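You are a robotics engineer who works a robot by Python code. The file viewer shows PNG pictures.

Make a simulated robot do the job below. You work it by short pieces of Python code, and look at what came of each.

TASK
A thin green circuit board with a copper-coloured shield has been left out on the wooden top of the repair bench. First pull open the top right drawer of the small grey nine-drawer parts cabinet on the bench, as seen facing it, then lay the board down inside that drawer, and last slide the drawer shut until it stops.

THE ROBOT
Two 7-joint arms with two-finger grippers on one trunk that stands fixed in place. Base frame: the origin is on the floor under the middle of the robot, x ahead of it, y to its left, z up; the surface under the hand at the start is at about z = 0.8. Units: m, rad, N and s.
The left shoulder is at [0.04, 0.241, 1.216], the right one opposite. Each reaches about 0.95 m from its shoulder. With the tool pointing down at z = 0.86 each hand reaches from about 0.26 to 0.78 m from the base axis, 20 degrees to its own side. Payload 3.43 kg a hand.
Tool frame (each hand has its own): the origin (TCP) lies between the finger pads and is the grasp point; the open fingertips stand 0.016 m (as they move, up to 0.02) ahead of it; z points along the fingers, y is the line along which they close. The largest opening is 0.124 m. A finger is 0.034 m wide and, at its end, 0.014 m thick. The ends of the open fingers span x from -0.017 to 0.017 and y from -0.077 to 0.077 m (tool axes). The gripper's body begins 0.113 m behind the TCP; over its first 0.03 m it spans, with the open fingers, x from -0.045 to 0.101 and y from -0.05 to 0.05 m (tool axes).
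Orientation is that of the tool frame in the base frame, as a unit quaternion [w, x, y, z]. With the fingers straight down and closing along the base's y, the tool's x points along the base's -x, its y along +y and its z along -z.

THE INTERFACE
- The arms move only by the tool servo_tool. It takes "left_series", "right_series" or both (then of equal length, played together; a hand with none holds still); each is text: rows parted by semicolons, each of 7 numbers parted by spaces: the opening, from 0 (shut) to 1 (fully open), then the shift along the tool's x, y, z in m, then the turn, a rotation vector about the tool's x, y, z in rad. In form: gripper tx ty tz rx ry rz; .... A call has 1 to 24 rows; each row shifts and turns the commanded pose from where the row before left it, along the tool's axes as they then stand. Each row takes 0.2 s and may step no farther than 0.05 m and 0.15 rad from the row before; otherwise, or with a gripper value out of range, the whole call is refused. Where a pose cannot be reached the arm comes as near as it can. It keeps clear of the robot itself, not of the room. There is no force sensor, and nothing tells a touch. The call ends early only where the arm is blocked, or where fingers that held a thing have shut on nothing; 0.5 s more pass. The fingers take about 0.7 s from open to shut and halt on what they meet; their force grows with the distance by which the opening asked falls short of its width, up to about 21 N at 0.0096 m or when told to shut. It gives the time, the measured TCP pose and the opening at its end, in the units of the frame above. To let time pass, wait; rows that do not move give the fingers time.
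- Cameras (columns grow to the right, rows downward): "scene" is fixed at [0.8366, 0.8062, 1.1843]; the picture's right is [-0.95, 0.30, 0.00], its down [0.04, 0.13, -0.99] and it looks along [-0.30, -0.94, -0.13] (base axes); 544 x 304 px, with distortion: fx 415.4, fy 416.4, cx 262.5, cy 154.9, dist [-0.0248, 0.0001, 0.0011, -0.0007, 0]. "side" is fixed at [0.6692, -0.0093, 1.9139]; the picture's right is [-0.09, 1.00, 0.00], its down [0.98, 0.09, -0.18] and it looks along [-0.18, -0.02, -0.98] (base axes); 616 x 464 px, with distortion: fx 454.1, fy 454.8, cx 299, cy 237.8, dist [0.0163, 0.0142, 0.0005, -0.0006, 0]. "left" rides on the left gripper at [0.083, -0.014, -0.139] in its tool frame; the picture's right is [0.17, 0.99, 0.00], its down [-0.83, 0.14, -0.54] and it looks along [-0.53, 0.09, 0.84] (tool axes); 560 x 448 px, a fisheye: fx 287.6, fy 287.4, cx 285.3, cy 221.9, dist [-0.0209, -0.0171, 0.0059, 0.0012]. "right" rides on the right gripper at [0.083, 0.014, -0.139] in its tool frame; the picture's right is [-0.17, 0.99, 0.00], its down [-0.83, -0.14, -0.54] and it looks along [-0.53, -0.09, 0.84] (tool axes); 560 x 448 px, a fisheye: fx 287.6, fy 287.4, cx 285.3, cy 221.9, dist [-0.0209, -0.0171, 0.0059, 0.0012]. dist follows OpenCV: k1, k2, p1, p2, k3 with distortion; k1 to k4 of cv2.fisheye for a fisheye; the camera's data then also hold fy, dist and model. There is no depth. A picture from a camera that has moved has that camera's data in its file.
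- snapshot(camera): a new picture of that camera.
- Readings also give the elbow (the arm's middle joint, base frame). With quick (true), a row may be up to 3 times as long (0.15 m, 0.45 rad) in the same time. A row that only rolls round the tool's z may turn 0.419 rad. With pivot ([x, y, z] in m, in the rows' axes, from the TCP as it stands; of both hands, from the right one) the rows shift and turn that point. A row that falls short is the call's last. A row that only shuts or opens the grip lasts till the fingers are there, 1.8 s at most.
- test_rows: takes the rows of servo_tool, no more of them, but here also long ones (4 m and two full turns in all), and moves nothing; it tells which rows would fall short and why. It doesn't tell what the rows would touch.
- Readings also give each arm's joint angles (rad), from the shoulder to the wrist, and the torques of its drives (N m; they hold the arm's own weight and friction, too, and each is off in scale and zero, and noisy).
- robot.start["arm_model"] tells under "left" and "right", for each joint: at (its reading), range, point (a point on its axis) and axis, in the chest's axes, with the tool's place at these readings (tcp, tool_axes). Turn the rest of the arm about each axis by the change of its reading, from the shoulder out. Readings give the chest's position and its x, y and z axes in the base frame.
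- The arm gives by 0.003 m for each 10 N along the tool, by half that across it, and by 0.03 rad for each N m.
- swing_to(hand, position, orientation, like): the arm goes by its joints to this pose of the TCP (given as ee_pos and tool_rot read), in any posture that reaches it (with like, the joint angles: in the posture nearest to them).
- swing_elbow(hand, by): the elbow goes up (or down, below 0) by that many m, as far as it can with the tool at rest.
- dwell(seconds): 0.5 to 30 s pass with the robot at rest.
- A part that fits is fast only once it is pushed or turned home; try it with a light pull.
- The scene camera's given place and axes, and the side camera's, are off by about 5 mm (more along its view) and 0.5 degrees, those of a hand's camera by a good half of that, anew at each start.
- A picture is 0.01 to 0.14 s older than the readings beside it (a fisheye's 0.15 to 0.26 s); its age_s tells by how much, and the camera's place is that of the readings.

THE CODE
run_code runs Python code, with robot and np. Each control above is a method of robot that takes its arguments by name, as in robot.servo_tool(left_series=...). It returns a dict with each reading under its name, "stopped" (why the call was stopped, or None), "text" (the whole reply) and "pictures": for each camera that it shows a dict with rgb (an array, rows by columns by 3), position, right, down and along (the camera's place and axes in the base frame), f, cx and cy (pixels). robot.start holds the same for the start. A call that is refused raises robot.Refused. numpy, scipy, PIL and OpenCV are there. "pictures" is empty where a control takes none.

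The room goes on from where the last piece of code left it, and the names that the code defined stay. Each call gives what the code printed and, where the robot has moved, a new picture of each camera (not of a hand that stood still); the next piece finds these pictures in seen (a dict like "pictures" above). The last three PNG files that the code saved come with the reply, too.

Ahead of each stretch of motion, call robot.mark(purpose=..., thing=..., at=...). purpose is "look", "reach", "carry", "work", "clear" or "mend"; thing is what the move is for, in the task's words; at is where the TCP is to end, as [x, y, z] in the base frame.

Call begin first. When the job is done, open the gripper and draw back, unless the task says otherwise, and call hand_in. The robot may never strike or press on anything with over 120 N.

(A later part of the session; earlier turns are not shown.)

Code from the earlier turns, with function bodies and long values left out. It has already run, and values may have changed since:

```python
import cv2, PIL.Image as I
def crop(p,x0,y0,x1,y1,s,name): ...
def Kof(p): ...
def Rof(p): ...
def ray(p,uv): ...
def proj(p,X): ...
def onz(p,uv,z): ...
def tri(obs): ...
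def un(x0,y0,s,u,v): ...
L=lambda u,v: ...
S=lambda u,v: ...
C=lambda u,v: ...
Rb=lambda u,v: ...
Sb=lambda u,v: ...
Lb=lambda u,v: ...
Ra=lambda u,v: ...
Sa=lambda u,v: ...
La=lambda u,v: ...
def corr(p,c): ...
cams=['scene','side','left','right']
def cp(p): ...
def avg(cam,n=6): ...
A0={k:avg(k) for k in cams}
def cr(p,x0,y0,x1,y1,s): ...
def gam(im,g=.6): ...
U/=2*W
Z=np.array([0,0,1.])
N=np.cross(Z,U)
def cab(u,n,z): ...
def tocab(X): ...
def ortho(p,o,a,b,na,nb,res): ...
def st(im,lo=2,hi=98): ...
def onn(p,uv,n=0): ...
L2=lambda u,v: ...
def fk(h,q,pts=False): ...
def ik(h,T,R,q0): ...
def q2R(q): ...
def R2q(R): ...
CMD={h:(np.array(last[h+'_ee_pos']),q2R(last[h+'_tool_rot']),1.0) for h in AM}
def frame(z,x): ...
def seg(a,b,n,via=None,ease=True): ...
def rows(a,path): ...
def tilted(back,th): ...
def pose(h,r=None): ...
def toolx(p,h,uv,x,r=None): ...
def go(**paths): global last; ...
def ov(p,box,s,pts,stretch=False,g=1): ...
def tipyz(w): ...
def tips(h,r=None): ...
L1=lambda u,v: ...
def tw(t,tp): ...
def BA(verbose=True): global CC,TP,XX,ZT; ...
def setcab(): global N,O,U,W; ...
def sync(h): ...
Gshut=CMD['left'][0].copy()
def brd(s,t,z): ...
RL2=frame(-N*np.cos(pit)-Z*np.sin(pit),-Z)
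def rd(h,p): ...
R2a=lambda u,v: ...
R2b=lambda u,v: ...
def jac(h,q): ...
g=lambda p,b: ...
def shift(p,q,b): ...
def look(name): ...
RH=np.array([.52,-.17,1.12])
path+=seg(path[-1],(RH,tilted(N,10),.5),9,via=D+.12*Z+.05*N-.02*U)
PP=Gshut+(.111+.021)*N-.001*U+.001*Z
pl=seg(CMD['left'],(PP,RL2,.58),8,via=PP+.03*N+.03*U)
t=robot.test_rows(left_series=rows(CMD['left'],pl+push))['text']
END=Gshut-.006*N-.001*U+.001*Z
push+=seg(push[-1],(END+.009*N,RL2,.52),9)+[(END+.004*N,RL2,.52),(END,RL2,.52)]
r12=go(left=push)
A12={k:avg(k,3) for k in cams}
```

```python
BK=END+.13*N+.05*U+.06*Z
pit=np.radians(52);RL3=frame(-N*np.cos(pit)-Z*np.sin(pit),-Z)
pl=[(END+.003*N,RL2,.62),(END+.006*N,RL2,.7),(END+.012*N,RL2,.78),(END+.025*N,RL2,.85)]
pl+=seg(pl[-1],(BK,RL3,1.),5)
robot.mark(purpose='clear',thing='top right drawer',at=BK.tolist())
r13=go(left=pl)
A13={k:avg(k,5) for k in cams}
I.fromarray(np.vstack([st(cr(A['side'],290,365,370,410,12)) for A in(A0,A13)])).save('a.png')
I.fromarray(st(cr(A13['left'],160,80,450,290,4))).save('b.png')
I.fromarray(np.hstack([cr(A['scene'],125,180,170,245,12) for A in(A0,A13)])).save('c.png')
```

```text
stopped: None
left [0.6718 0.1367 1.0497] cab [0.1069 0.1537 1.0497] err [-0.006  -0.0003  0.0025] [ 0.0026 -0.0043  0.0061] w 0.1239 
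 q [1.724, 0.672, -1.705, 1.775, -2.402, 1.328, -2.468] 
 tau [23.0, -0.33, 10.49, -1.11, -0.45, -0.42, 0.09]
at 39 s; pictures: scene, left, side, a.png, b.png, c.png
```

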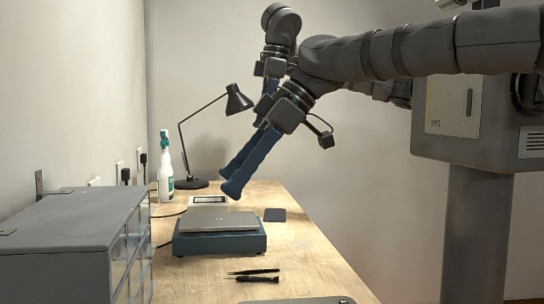

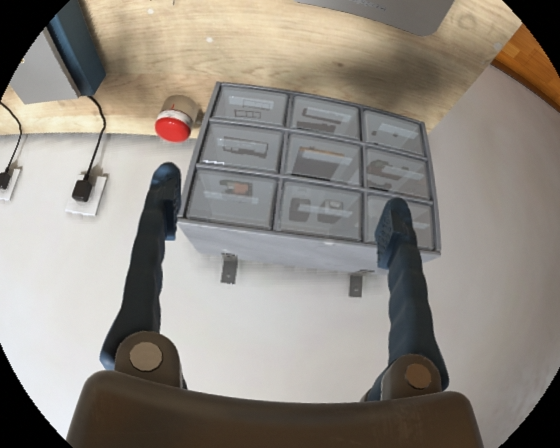

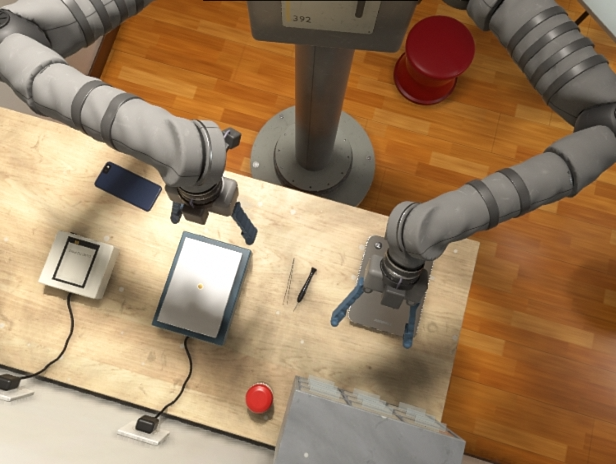

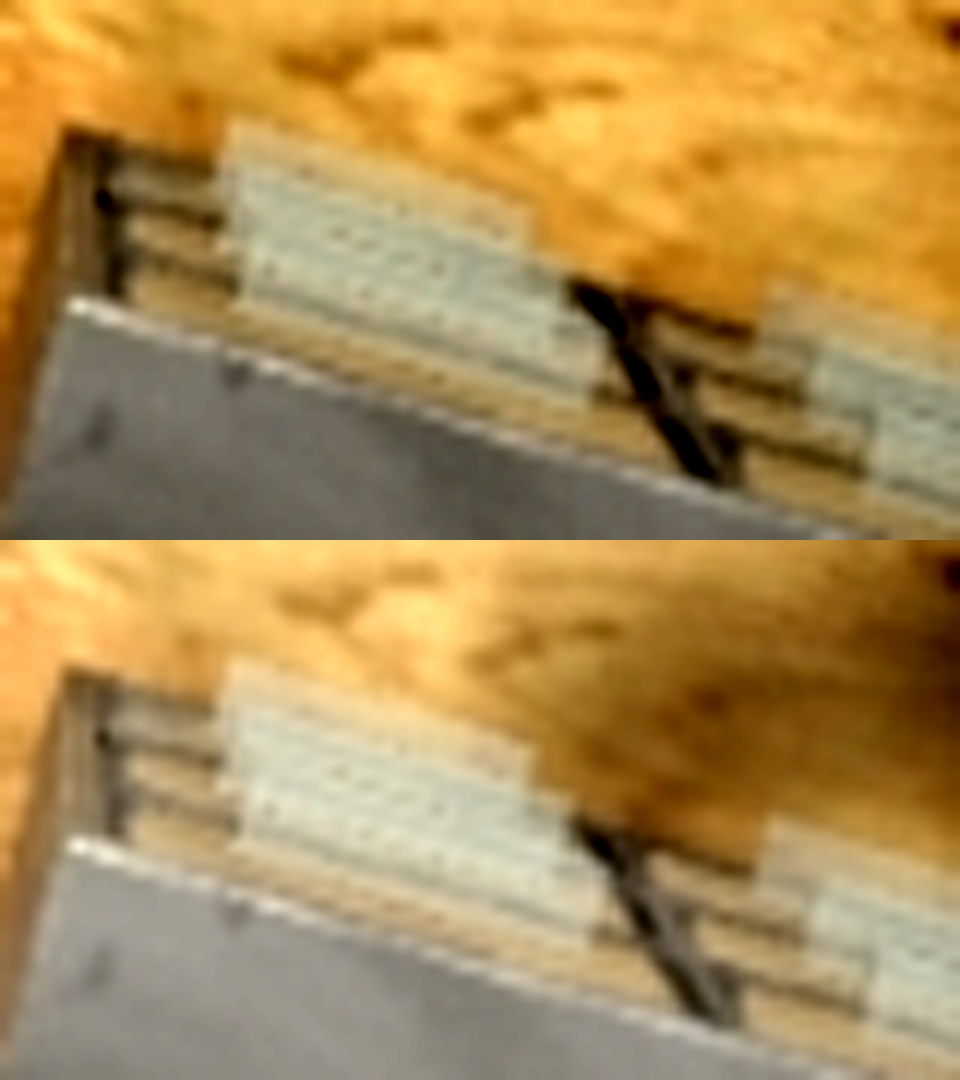

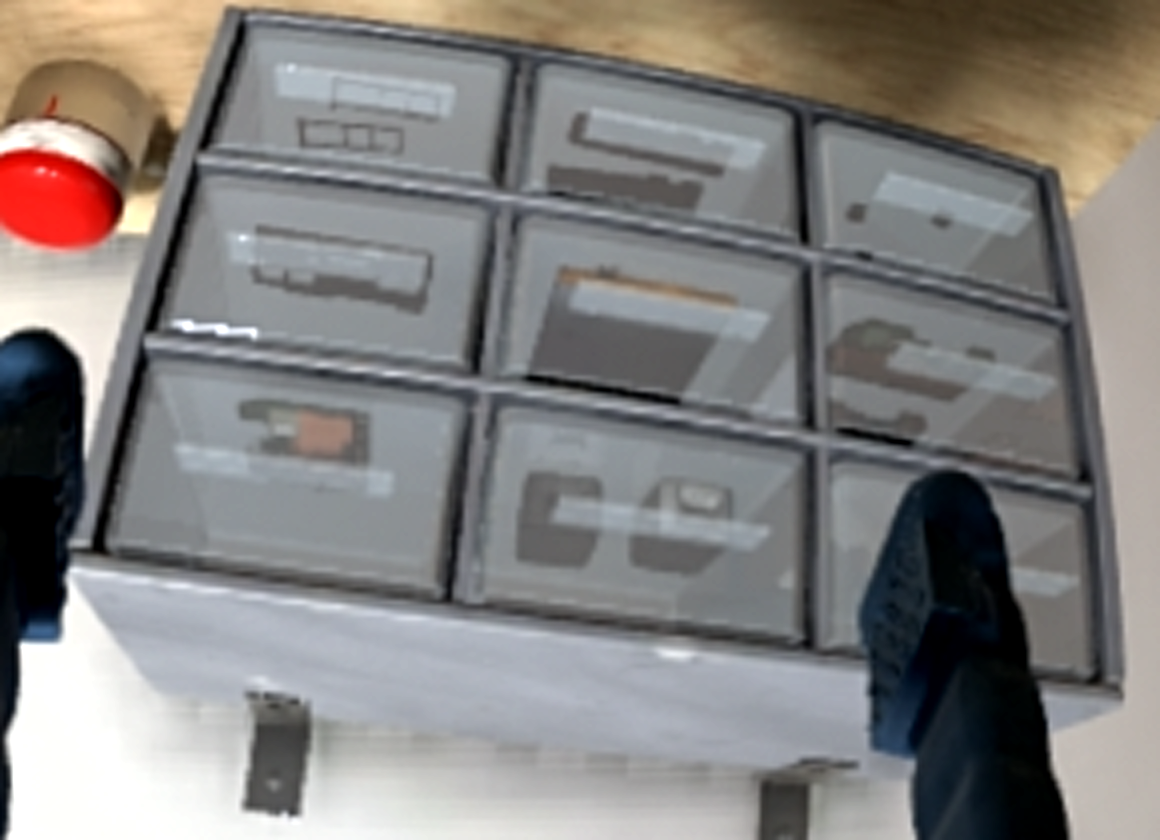

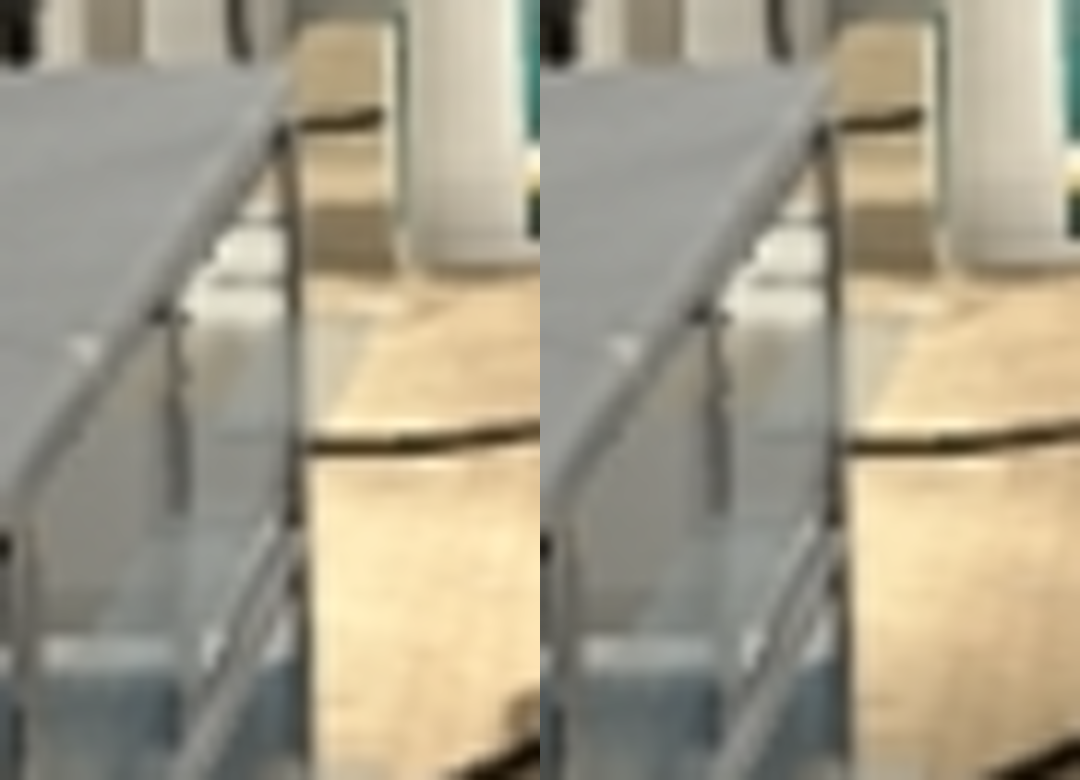

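Request:
hand_in()

```text
Handed in.
```

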